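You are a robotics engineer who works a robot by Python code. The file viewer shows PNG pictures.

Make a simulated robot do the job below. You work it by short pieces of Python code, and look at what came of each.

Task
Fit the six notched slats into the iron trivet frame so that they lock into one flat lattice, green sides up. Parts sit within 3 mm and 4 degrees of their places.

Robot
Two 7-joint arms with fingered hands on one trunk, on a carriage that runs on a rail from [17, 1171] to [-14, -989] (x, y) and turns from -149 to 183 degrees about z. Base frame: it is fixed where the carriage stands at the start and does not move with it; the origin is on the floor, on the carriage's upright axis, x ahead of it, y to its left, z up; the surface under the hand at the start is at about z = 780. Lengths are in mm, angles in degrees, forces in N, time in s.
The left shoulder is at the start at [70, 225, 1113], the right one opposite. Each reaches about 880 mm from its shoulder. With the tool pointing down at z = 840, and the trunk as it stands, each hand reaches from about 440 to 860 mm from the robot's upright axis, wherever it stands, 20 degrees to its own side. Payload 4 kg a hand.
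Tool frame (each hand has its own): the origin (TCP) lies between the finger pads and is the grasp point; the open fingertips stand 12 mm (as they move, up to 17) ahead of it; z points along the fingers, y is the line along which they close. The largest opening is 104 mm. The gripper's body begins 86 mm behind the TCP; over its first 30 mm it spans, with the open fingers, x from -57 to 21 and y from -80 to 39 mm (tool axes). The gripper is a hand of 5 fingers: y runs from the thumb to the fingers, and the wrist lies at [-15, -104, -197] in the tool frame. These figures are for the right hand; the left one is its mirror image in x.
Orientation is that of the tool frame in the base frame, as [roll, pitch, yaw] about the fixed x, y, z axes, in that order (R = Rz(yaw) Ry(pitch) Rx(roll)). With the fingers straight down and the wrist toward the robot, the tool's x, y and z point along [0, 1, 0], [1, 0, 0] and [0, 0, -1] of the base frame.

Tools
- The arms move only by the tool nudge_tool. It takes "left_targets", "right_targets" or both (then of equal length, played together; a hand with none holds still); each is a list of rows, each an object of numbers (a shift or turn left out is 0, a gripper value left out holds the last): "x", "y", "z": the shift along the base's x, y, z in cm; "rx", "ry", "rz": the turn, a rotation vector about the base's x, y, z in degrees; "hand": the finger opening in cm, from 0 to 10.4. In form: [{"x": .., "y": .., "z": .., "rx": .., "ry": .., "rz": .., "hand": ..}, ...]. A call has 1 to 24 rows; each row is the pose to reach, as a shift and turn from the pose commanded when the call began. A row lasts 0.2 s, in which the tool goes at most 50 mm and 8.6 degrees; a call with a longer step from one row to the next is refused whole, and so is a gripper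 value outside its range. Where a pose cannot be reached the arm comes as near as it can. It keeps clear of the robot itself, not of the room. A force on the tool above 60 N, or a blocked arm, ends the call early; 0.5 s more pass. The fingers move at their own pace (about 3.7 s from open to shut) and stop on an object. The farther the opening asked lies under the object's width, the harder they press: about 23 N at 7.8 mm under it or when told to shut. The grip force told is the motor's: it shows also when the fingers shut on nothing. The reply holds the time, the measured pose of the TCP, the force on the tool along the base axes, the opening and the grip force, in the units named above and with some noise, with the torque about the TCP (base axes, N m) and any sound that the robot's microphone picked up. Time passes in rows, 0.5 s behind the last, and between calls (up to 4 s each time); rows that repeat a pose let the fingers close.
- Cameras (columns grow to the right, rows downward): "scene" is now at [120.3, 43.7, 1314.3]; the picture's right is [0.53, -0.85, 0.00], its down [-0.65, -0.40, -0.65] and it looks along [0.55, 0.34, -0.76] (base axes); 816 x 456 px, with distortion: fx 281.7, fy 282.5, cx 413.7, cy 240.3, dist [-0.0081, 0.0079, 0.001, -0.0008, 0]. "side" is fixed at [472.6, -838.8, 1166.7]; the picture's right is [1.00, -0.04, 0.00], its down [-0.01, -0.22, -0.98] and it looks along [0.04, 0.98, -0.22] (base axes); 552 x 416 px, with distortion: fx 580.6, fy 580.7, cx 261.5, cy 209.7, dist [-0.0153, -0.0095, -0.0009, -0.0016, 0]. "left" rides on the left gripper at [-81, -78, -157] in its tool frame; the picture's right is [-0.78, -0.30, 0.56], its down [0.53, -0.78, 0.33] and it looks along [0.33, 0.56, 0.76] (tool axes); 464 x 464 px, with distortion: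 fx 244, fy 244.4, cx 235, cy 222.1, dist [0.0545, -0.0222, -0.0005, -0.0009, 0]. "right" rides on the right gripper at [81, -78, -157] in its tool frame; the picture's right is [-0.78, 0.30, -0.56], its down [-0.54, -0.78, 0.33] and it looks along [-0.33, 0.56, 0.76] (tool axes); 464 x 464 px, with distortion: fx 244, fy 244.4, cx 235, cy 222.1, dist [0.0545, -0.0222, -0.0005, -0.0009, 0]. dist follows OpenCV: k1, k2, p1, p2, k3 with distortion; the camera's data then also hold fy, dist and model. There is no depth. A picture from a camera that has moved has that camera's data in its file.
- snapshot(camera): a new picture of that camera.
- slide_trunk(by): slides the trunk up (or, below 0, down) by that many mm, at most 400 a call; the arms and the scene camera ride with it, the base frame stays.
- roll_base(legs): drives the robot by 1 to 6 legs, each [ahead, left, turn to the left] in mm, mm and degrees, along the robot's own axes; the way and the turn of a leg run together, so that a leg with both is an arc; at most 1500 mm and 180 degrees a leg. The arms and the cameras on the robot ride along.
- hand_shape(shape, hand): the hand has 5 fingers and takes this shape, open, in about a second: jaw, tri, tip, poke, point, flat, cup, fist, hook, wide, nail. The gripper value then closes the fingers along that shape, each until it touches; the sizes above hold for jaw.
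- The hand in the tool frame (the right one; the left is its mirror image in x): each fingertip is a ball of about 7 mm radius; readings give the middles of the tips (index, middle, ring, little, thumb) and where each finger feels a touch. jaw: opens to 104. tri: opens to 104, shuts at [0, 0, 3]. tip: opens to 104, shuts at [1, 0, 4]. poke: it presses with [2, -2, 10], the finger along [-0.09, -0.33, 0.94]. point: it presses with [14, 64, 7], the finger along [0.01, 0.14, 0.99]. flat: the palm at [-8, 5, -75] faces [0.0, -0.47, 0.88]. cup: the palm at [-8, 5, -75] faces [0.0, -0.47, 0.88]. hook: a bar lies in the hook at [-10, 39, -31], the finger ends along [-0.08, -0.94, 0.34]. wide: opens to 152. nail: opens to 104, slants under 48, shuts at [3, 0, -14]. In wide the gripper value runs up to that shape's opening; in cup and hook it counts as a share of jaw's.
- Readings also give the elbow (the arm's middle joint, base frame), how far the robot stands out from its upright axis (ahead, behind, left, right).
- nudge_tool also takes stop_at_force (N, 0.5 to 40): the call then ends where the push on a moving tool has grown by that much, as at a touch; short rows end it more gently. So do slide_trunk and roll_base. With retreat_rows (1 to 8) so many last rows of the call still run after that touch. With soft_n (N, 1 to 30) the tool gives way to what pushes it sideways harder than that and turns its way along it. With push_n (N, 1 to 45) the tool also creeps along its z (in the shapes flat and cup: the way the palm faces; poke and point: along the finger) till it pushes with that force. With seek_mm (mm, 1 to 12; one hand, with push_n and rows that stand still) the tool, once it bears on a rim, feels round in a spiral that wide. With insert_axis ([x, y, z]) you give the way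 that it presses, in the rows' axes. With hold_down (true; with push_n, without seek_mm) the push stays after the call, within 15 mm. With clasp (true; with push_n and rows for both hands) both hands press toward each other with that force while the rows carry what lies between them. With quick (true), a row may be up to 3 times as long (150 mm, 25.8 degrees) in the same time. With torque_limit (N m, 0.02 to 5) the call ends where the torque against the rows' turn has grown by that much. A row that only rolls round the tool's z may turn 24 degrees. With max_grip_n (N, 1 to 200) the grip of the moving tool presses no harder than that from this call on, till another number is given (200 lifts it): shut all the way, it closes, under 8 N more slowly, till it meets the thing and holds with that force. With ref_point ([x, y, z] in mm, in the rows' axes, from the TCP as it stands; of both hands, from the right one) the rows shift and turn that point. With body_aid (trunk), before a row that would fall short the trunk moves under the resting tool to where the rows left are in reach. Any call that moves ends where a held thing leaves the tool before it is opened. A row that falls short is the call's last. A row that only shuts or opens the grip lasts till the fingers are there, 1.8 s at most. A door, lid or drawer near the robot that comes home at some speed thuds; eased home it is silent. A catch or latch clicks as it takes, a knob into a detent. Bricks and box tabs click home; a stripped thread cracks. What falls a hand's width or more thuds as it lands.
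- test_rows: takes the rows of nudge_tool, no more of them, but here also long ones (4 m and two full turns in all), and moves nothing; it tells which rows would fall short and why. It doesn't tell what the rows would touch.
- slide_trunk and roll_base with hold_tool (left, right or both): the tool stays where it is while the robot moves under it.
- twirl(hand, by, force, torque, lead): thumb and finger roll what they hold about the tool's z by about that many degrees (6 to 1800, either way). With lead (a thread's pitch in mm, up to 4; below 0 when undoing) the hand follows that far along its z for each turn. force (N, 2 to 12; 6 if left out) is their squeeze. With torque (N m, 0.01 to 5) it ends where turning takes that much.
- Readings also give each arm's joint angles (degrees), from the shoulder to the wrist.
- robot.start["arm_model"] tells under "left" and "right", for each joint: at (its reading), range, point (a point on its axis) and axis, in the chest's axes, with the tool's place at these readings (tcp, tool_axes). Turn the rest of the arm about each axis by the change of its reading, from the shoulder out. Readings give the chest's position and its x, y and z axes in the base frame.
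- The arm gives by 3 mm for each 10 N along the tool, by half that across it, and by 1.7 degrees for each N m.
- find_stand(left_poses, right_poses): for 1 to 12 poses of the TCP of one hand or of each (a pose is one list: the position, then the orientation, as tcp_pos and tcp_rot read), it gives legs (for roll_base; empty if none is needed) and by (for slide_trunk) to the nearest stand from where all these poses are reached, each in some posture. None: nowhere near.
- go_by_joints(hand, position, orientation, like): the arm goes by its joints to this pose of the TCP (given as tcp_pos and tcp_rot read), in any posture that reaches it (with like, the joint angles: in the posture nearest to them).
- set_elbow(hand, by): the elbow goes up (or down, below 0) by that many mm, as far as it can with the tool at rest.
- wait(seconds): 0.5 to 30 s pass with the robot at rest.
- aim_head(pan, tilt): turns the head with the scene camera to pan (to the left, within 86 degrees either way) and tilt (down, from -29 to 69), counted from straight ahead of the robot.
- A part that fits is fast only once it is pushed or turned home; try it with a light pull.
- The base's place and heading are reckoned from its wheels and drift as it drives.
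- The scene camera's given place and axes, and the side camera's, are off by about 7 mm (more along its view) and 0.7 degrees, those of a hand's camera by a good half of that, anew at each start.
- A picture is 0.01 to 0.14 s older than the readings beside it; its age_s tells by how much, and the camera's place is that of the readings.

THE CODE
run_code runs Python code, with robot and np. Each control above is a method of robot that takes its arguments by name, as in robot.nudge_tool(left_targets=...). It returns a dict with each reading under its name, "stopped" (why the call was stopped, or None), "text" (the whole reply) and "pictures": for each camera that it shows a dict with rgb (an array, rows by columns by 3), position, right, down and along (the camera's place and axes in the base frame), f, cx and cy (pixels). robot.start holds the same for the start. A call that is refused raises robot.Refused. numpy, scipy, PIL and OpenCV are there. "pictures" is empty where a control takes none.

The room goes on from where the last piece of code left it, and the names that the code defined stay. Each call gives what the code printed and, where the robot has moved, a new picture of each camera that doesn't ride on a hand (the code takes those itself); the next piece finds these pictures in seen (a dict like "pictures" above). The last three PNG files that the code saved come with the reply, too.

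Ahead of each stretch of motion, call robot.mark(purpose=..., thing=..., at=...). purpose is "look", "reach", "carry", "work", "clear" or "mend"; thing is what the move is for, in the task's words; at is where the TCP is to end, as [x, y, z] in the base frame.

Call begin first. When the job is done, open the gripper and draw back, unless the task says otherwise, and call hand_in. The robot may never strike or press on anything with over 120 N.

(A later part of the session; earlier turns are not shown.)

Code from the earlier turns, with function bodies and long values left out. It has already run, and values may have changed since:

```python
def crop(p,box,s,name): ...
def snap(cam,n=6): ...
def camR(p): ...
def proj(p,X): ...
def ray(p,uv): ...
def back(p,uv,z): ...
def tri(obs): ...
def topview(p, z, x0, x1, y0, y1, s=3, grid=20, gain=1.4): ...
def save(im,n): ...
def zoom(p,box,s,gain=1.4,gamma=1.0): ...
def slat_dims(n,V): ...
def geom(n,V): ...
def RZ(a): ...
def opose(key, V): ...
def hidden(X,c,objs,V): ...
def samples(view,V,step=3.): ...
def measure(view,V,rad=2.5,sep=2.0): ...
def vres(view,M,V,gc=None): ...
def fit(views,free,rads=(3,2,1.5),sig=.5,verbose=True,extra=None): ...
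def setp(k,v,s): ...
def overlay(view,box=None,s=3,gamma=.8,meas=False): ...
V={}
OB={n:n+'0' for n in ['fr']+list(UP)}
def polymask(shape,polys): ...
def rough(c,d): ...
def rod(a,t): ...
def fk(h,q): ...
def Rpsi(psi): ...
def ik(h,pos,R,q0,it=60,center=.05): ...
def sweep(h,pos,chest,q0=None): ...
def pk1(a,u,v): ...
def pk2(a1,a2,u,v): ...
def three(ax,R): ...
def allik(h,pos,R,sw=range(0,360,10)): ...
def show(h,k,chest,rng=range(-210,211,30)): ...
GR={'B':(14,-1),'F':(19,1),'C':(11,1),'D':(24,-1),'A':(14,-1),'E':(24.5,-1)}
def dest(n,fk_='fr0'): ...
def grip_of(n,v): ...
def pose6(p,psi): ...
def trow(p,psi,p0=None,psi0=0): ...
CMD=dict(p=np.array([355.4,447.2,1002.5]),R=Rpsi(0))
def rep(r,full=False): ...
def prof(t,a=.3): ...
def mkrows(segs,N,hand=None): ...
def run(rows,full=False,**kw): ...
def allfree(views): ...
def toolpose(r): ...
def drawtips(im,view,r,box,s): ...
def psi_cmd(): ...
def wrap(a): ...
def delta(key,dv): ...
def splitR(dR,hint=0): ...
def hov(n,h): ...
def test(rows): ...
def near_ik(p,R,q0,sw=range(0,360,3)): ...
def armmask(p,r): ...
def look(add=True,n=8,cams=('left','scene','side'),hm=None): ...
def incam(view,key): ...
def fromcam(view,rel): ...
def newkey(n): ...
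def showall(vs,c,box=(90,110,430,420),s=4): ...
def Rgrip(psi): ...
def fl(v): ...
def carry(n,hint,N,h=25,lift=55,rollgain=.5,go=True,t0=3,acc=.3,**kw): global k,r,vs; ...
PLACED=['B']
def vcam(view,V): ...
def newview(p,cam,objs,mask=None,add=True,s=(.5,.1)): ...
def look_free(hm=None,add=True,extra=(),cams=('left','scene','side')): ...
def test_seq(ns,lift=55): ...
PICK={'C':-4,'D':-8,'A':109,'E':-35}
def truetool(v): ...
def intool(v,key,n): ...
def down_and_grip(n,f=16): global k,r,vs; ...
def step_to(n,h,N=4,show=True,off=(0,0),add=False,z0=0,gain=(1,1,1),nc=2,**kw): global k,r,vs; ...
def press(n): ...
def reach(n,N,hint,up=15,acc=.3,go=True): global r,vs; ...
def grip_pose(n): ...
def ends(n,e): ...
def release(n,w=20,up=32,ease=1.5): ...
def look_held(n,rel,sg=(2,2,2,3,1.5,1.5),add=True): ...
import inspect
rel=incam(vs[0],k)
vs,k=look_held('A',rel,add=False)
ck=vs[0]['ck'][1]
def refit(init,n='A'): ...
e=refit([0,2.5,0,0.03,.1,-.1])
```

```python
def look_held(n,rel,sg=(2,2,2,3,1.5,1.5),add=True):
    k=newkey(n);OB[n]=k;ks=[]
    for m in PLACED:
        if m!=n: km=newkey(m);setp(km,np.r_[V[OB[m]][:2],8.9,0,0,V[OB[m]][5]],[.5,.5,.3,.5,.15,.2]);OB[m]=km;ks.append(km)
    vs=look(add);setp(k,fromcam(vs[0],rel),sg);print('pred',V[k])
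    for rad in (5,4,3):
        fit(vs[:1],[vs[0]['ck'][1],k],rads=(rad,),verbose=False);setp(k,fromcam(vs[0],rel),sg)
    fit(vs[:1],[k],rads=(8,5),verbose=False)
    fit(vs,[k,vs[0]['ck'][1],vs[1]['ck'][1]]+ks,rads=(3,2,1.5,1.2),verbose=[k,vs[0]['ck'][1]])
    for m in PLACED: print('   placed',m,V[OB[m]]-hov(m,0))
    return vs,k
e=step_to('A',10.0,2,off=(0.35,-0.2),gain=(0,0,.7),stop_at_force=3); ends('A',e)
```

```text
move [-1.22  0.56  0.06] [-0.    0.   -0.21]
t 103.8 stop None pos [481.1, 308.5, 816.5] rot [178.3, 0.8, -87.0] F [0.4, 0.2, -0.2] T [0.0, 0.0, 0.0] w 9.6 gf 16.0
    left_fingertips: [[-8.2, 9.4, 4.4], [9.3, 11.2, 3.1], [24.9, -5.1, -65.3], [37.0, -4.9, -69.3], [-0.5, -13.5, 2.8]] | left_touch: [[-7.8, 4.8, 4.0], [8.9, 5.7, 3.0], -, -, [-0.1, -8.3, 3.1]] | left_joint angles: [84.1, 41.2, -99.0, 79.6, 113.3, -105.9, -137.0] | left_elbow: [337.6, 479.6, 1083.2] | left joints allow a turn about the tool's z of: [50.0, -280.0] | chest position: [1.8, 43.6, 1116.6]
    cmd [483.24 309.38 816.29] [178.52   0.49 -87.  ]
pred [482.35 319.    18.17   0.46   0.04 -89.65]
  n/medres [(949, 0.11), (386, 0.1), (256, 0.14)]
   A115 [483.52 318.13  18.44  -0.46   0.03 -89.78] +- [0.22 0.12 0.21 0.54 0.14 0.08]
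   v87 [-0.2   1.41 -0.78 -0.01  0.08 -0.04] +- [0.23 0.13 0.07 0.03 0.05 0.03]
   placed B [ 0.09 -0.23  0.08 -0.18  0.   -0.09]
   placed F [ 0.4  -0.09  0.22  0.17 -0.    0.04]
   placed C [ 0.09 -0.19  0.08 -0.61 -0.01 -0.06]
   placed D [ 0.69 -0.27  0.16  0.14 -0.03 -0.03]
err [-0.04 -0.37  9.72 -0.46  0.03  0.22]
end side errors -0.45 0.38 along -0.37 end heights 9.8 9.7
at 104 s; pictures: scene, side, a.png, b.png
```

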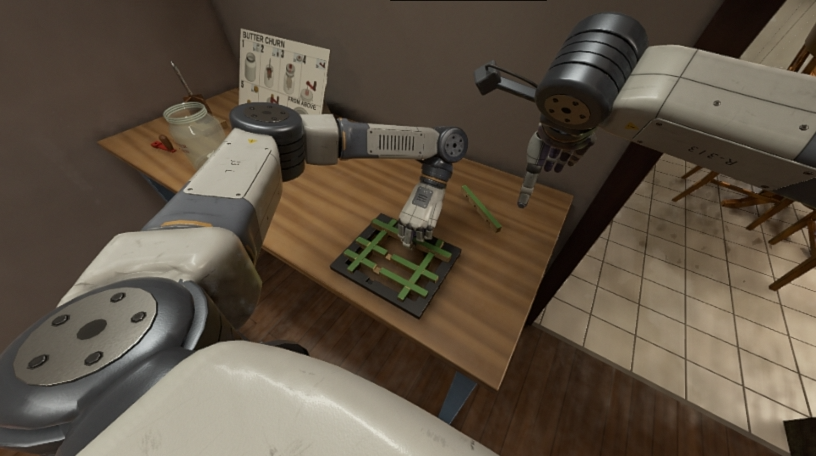

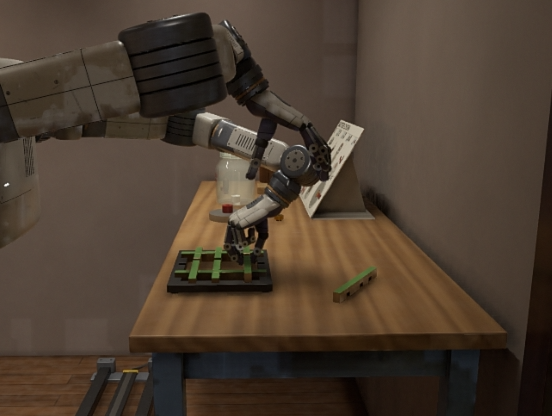

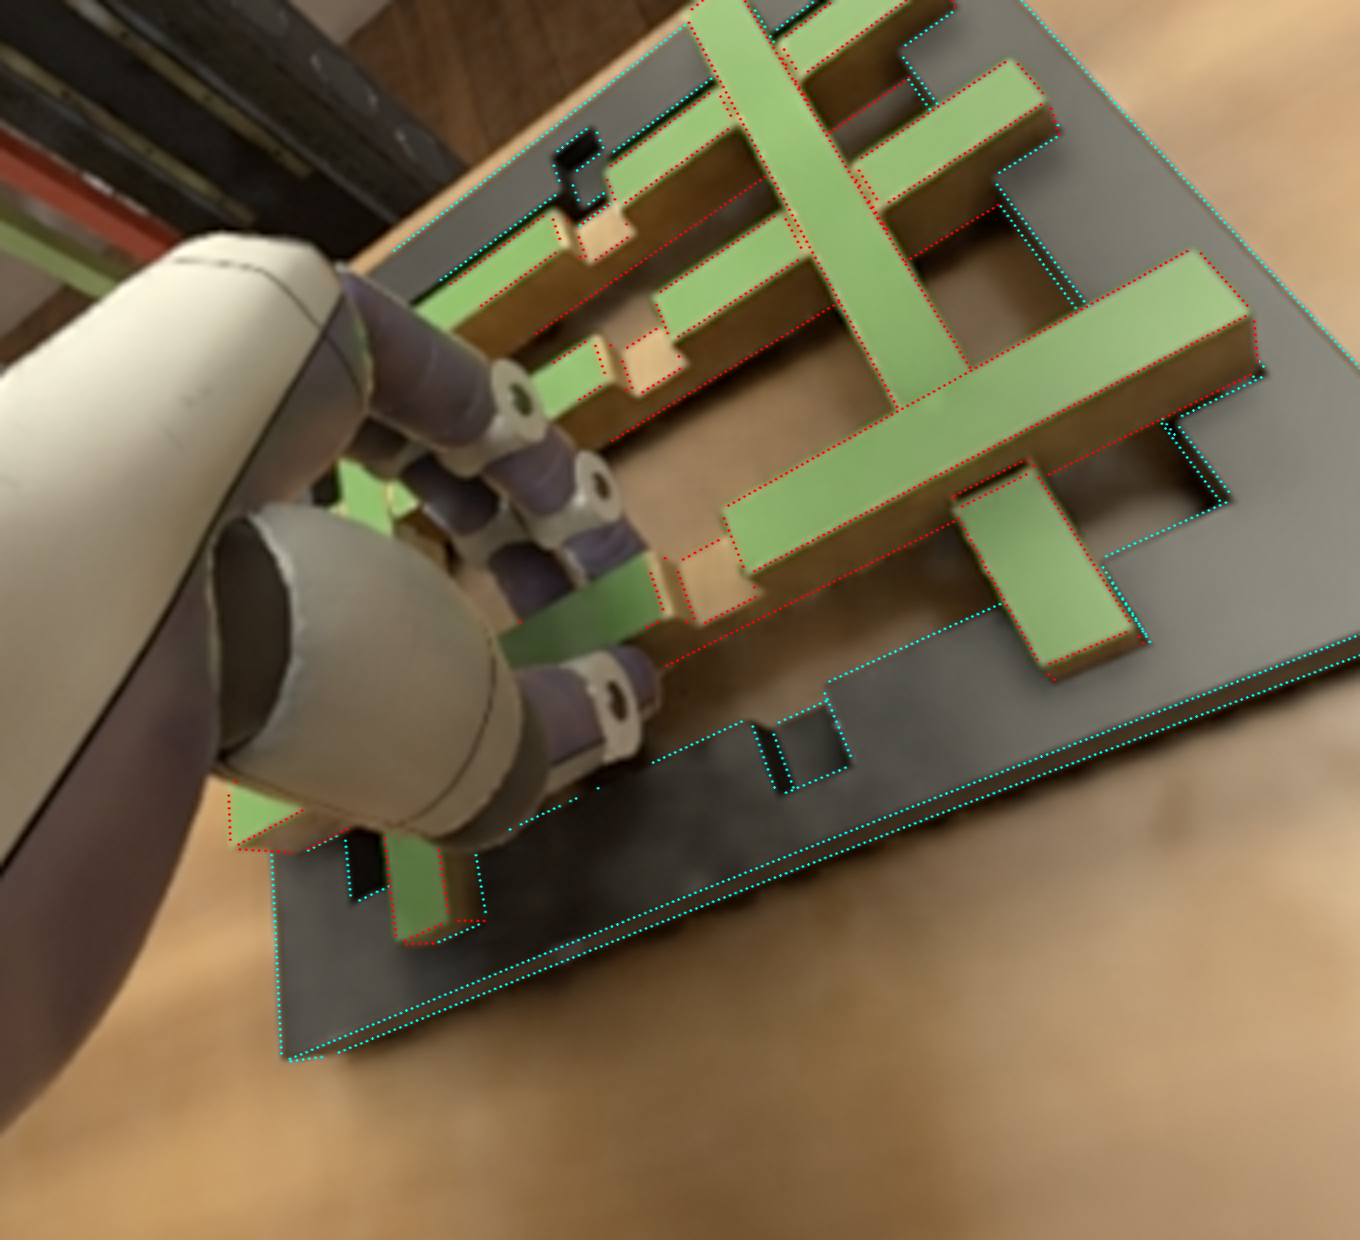

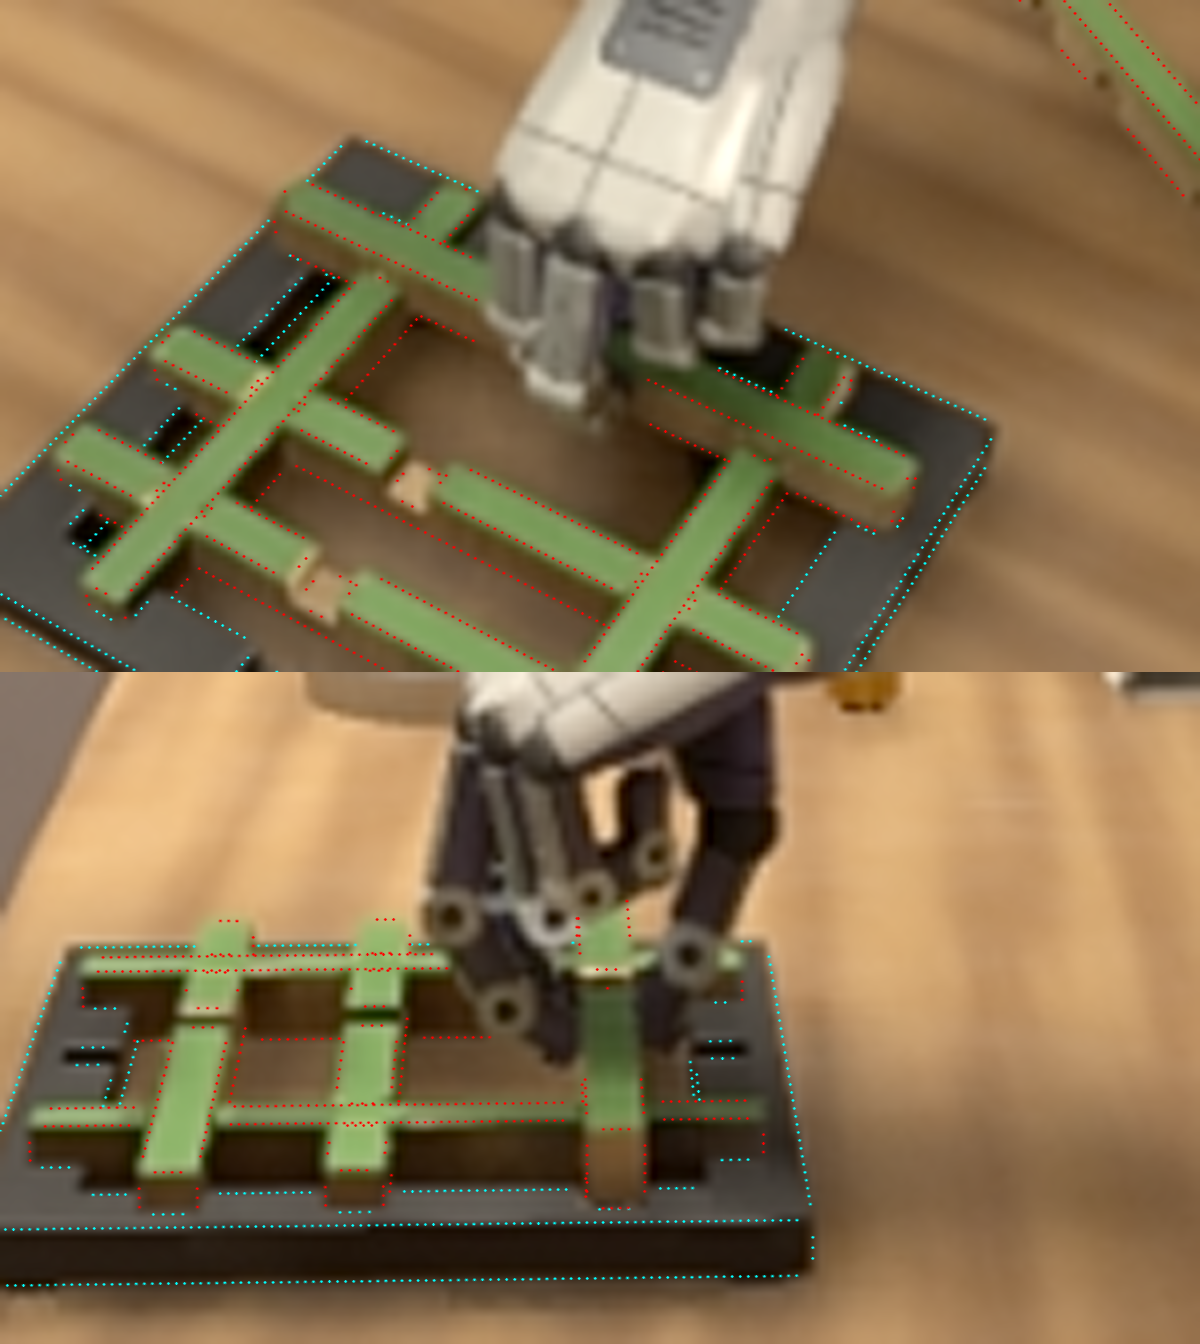

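```python
e=step_to('A',6.5,3,off=(0.0,-0.15),gain=(0,0,.5),stop_at_force=3); ends('A',e)
```

```text
move [ 0.02  0.22 -3.22] [-0.   -0.   -0.11]
t 104.9 stop None pos [480.9, 309.8, 813.0] rot [178.3, 0.7, -87.0] F [0.4, -0.8, 0.0] T [0.0, -0.06, -0.01] w 9.6 gf 15.7
    left_fingertips: [[-8.2, 9.4, 4.4], [9.3, 11.2, 3.1], [24.9, -5.1, -65.3], [37.0, -4.9, -69.3], [-0.5, -13.5, 2.8]] | left_touch: [[-8.2, 5.0, 3.3], [9.4, 6.3, 3.0], -, -, [-0.6, -7.8, 2.4]] | left_joint angles: [83.7, 41.2, -99.1, 79.5, 113.0, -105.7, -137.3] | left_elbow: [336.5, 478.8, 1084.2] | left joints allow a turn about the tool's z of: [50.0, -280.0] | chest position: [1.8, 43.5, 1116.7]
    cmd [483.15 309.5  812.85] [178.52   0.49 -87.11]
pred [483.92 318.36  16.11  -0.41   0.1  -89.72]
  n/medres [(977, 0.11), (370, 0.1), (248, 0.14)]
   A120 [483.19 318.72  14.94  -0.51   0.21 -90.  ] +- [0.24 0.12 0.21 0.59 0.14 0.09]
   v89 [ 0.76 -0.19  1.12 -0.06 -0.02 -0.07] +- [0.22 0.12 0.06 0.03 0.05 0.03]
   placed B [ 0.03 -0.22  0.07 -0.11  0.02 -0.05]
   placed F [ 0.09  0.12  0.2   0.08 -0.02  0.11]
   placed C [ 0.06 -0.2   0.06 -0.56  0.01 -0.05]
   placed D [0.18 0.01 0.38 0.07 0.02 0.09]
err [-0.36  0.21  6.22 -0.51  0.21  0.  ]
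end side errors -0.37 -0.36 along 0.21 end heights 6.6 5.8
at 105 s; pictures: scene, side, a.png, b.png
```

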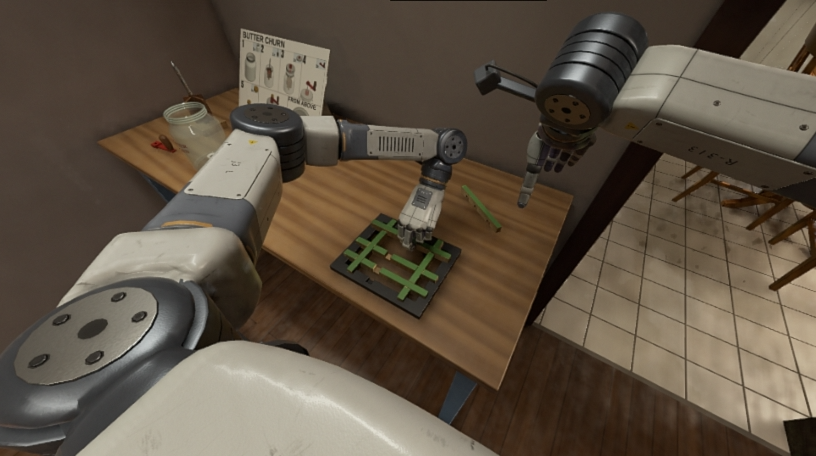

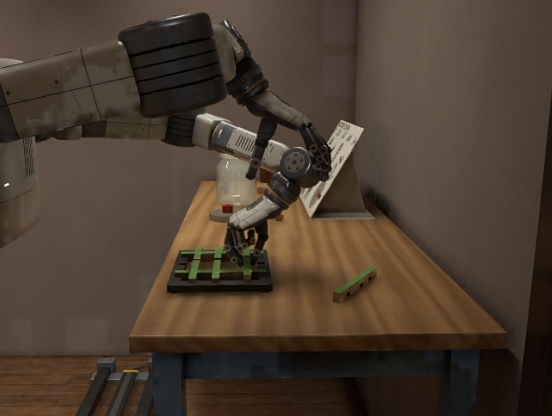

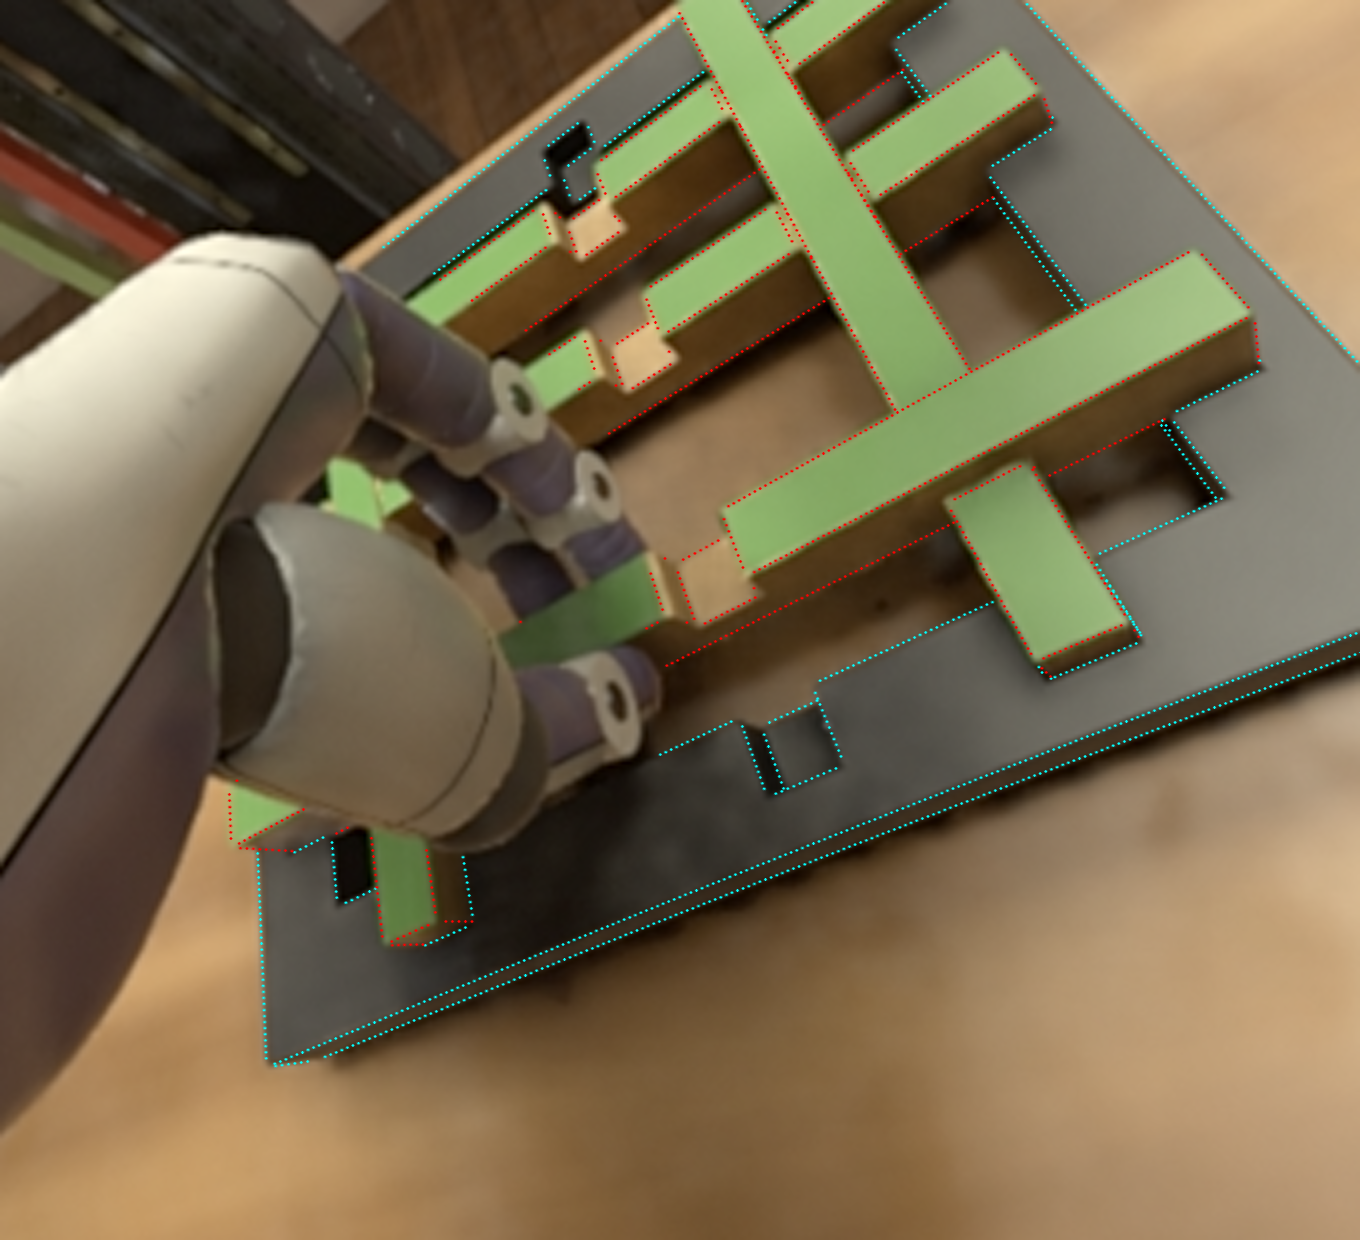

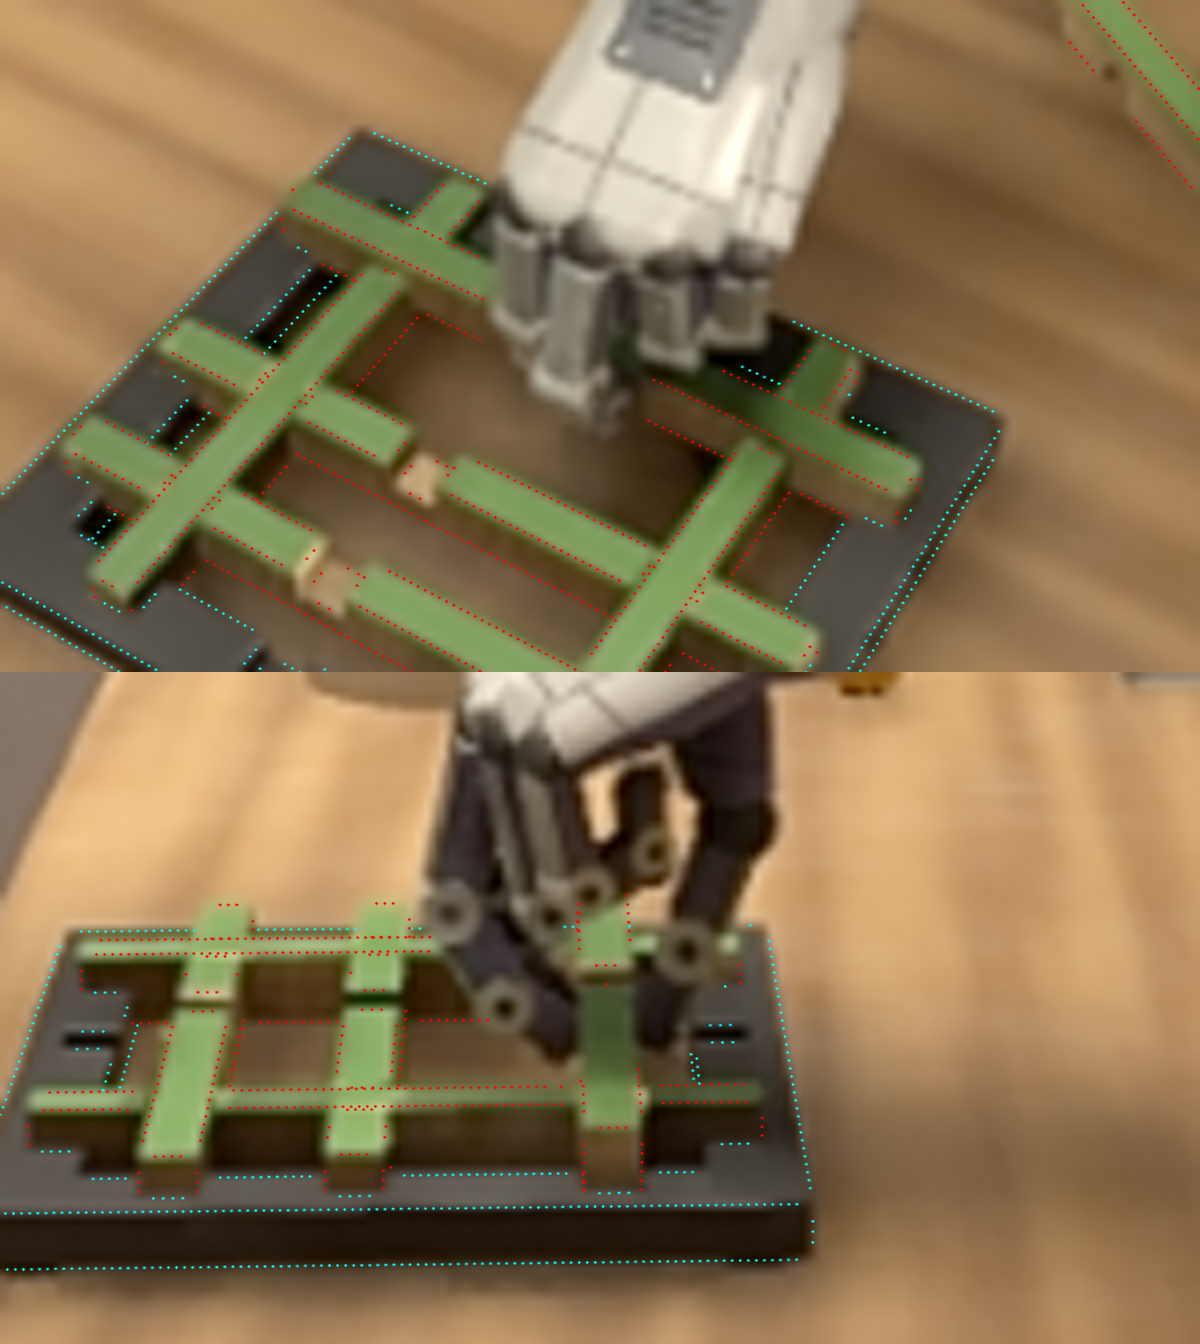

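```python
e=press('A')
```

```text
move [ 0.29 -0.18 -8.4 ] [-0.1  -0.26 -0.  ]
t 106.3 stop None pos [481.7, 309.5, 807.3] rot [178.4, 0.2, -86.9] F [0.2, 0.4, 4.0] T [0.01, 0.0, 0.02] w 9.7 gf 16.0
    left_fingertips: [[-8.2, 9.4, 4.4], [9.3, 11.2, 3.1], [24.9, -5.1, -65.3], [37.0, -4.9, -69.3], [-0.5, -13.5, 2.8]] | left_touch: [[-7.9, 5.3, 3.5], [10.3, 5.8, 3.5], -, -, [-0.1, -8.1, 2.9]] | left_joint angles: [82.9, 41.1, -98.9, 79.2, 112.5, -104.9, -137.9] | left_elbow: [339.4, 477.8, 1081.6] | left joints allow a turn about the tool's z of: [50.0, -280.0] | chest position: [1.4, 43.5, 1116.8]
    cmd [483.07 309.69 804.17] [178.77   0.37 -87.11]
pred [482.09 319.22   7.24  -0.19  -0.21 -89.89]
  n/medres [(984, 0.11), (378, 0.1), (241, 0.14)]
   A125 [483.55 318.2    8.68  -0.43  -0.04 -89.99] +- [0.2  0.14 0.25 0.43 0.15 0.1 ]
   v91 [-0.86  1.55 -1.22 -0.08  0.08 -0.07] +- [0.21 0.11 0.06 0.03 0.05 0.03]
   placed B [-0.02 -0.25  0.11 -0.13  0.03 -0.03]
   placed F [-0.04  0.06  0.18  0.17 -0.01  0.13]
   placed C [-0.03 -0.18  0.13 -0.68 -0.02 -0.05]
   placed D [ 0.02 -0.06  0.32  0.15  0.04  0.07]
err [-0.01 -0.3  -0.05 -0.43 -0.04  0.01]
end side errors -0.02 0.01 along -0.3 end heights -0.1 0.0
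at 106 s; pictures: scene, side, a.png, b.png
```

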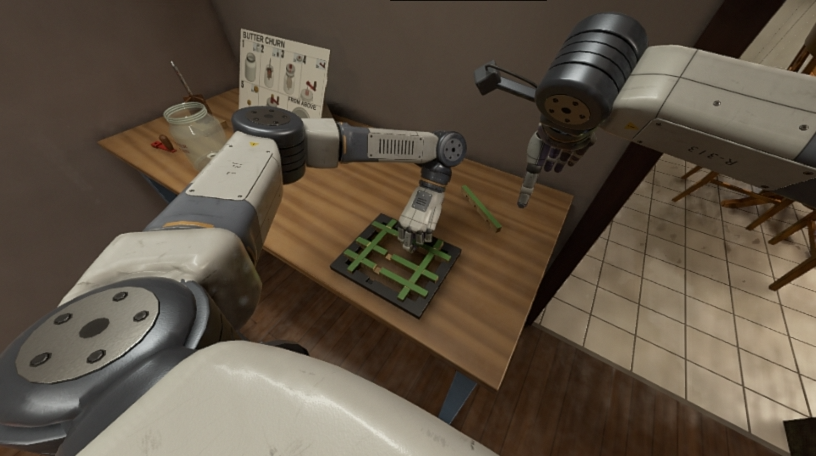

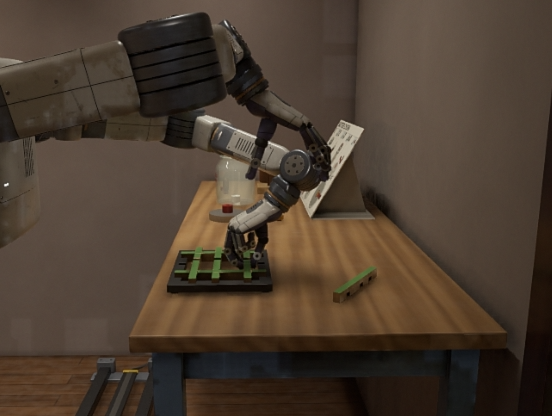

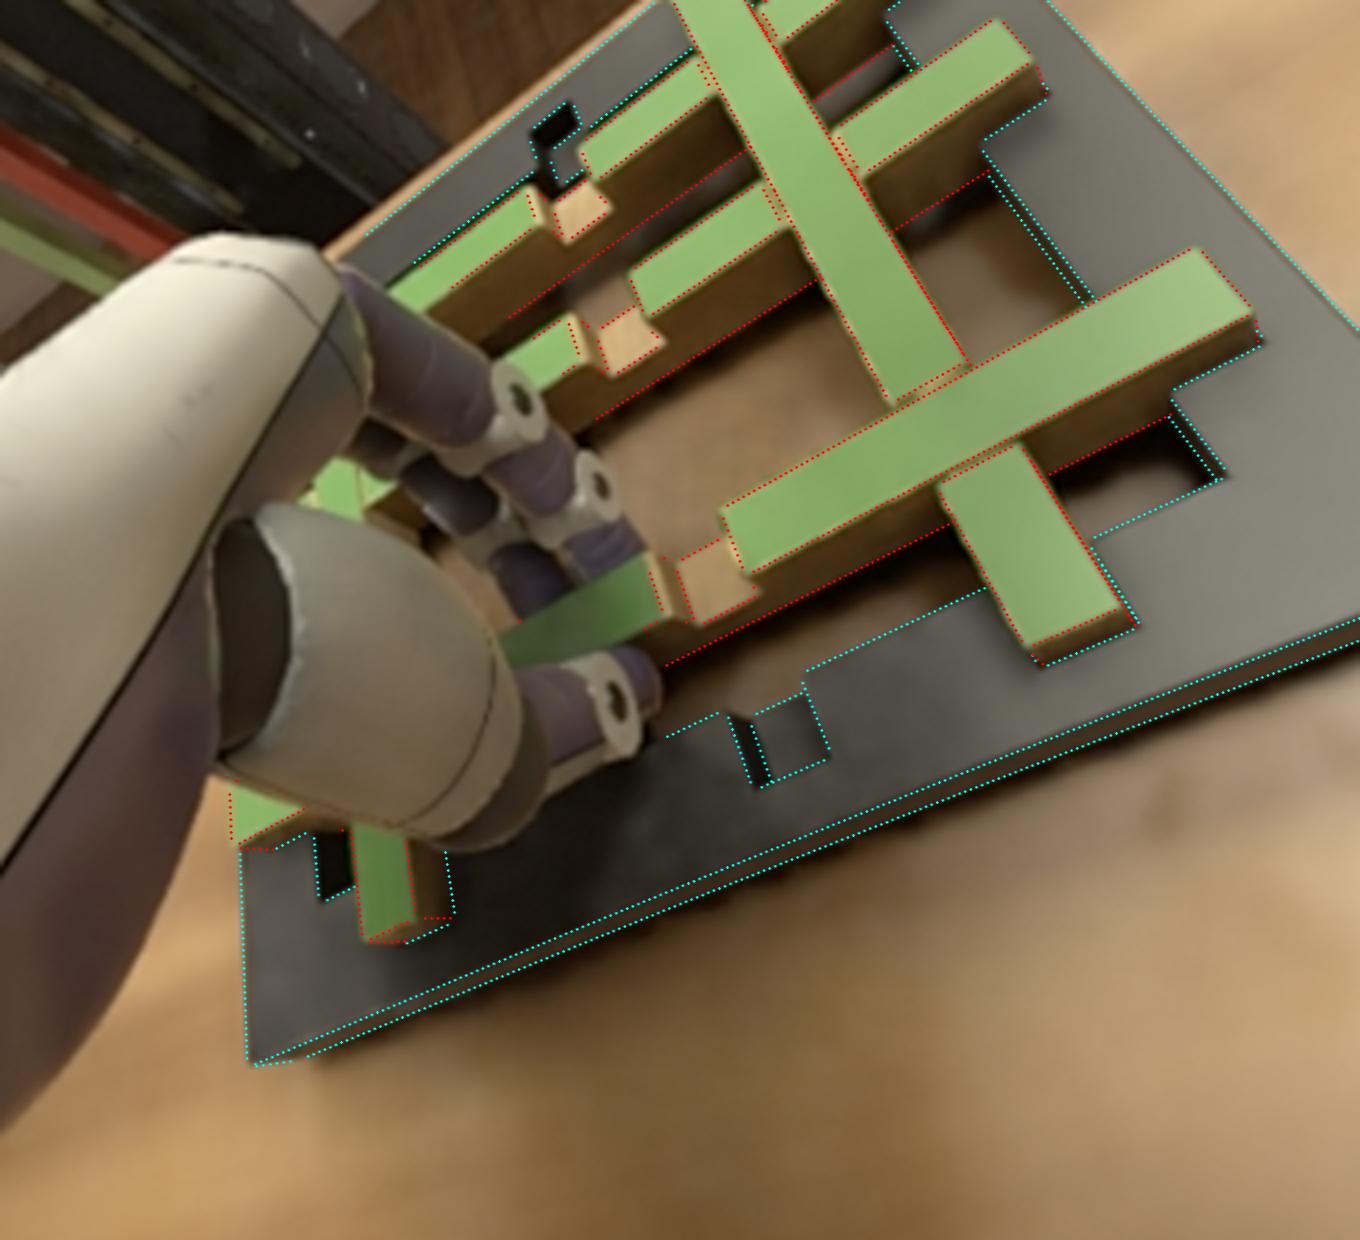

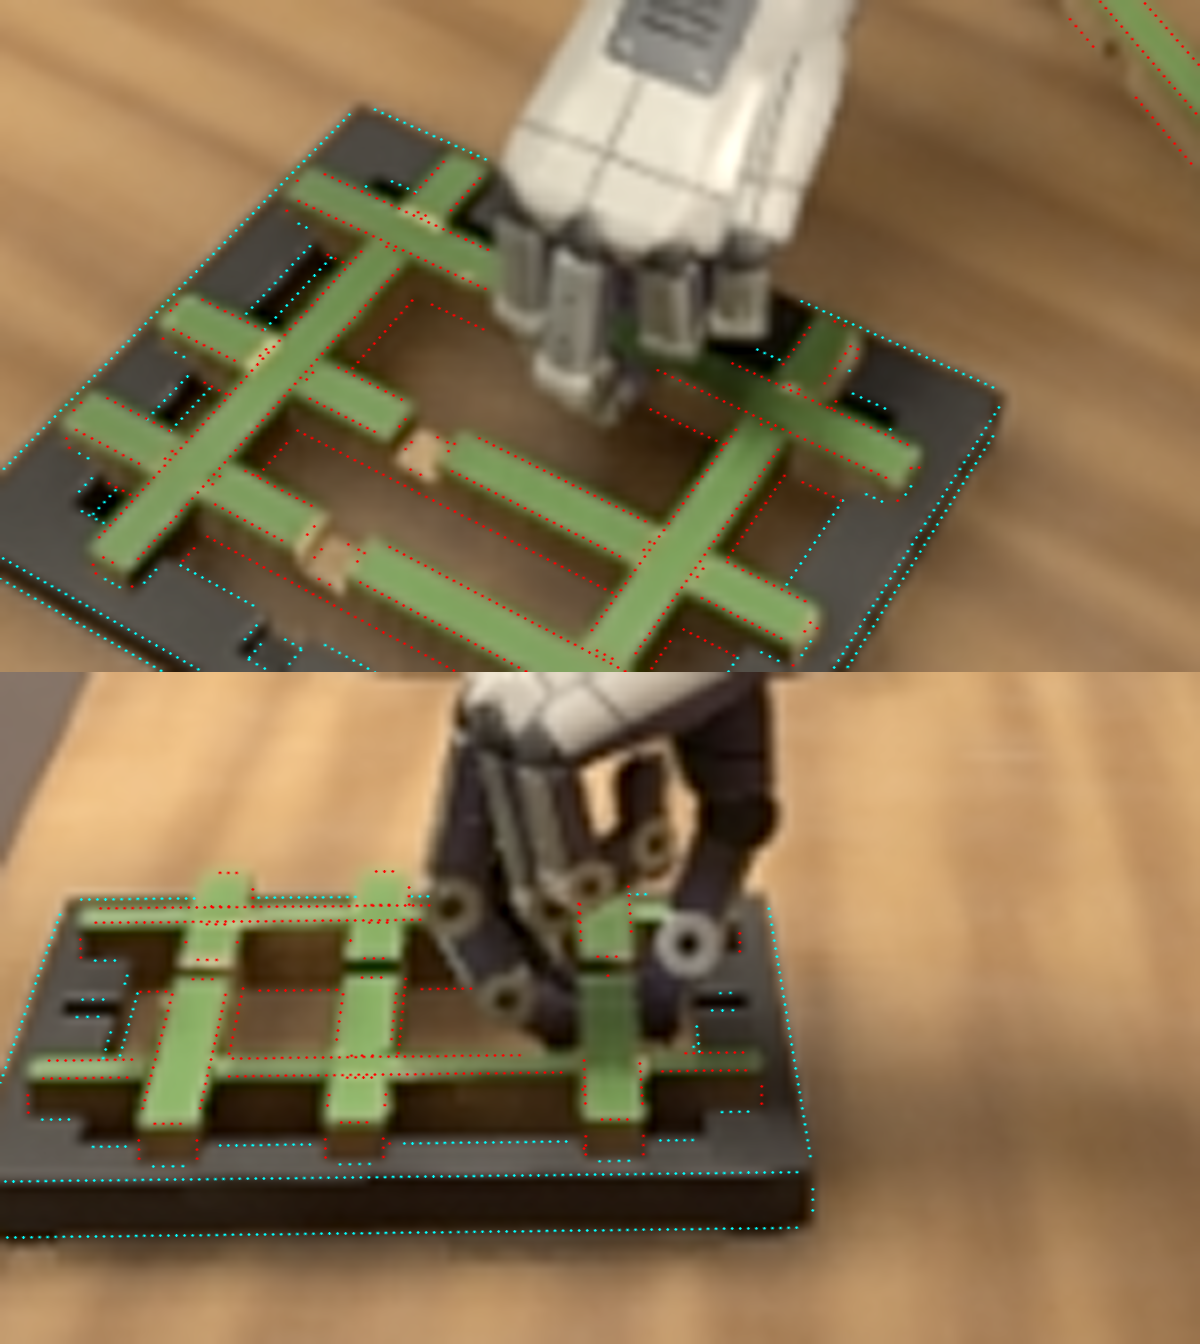

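```python
r=release('A',w=18,ease=1.5); vs=look_free(); CMD['p']=truetool(vs[0])[0]; showall(vs,CMD['p'])
print(V[OB['E']],OB['E'],GR,PICK)
print(slat_dims('E',V), V['a'], V['b'])
```

```text
t 108.9 stop None pos [482.3, 309.5, 838.1] rot [178.4, 0.2, -87.0] F [-0.6, 0.4, -0.2] T [0.03, 0.01, -0.02] w 18.7 gf 0.1
    left_fingertips: [[-8.4, 16.6, 4.0], [9.2, 15.9, 2.9], [24.9, -6.8, -55.4], [35.4, -8.2, -61.8], [-0.1, -17.0, 3.3]] | left_joint angles: [85.3, 42.1, -97.1, 81.0, 114.1, -108.0, -135.8] | left_elbow: [335.2, 482.3, 1093.0] | left joints allow a turn about the tool's z of: [50.0, -280.0] | chest position: [1.8, 43.6, 1116.7]
    cmd [483.07 309.69 837.67] [178.77   0.37 -87.11]
  n/medres [(920, 0.11), (372, 0.1), (268, 0.13)]
   v93 [ 0.41  0.62  1.22 -0.07  0.   -0.06] +- [0.26 0.16 0.08 0.04 0.06 0.03]
   placed B [-0.04 -0.28  0.08 -0.26  0.02 -0.04]
   placed F [ 0.04  0.05  0.32  0.64 -0.04  0.14]
   placed C [-0.06 -0.24  0.07 -0.88  0.03 -0.06]
   placed D [ 0.2  -0.01  0.33  0.48  0.01 -0.  ]
   placed A [-0.08 -0.3   0.05 -0.29 -0.04 -0.01]
[ 695.48  222.33    0.      0.      0.   -124.88] E0 {'B': (11, -1), 'F': (20, 1), 'C': (11, 1), 'D': (20, 1), 'A': (10, 1), 'E': (24.5, -1)} {'C': -4, 'D': -187, 'A': -71, 'E': -35}
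(np.float64(179.78065343951434), array([-53.11,  -8.81,  52.97])) [-53.11  -8.81  52.97] [ 65.87  15.84 -66.13]
at 109 s; pictures: scene, side, a.png, b.png
```

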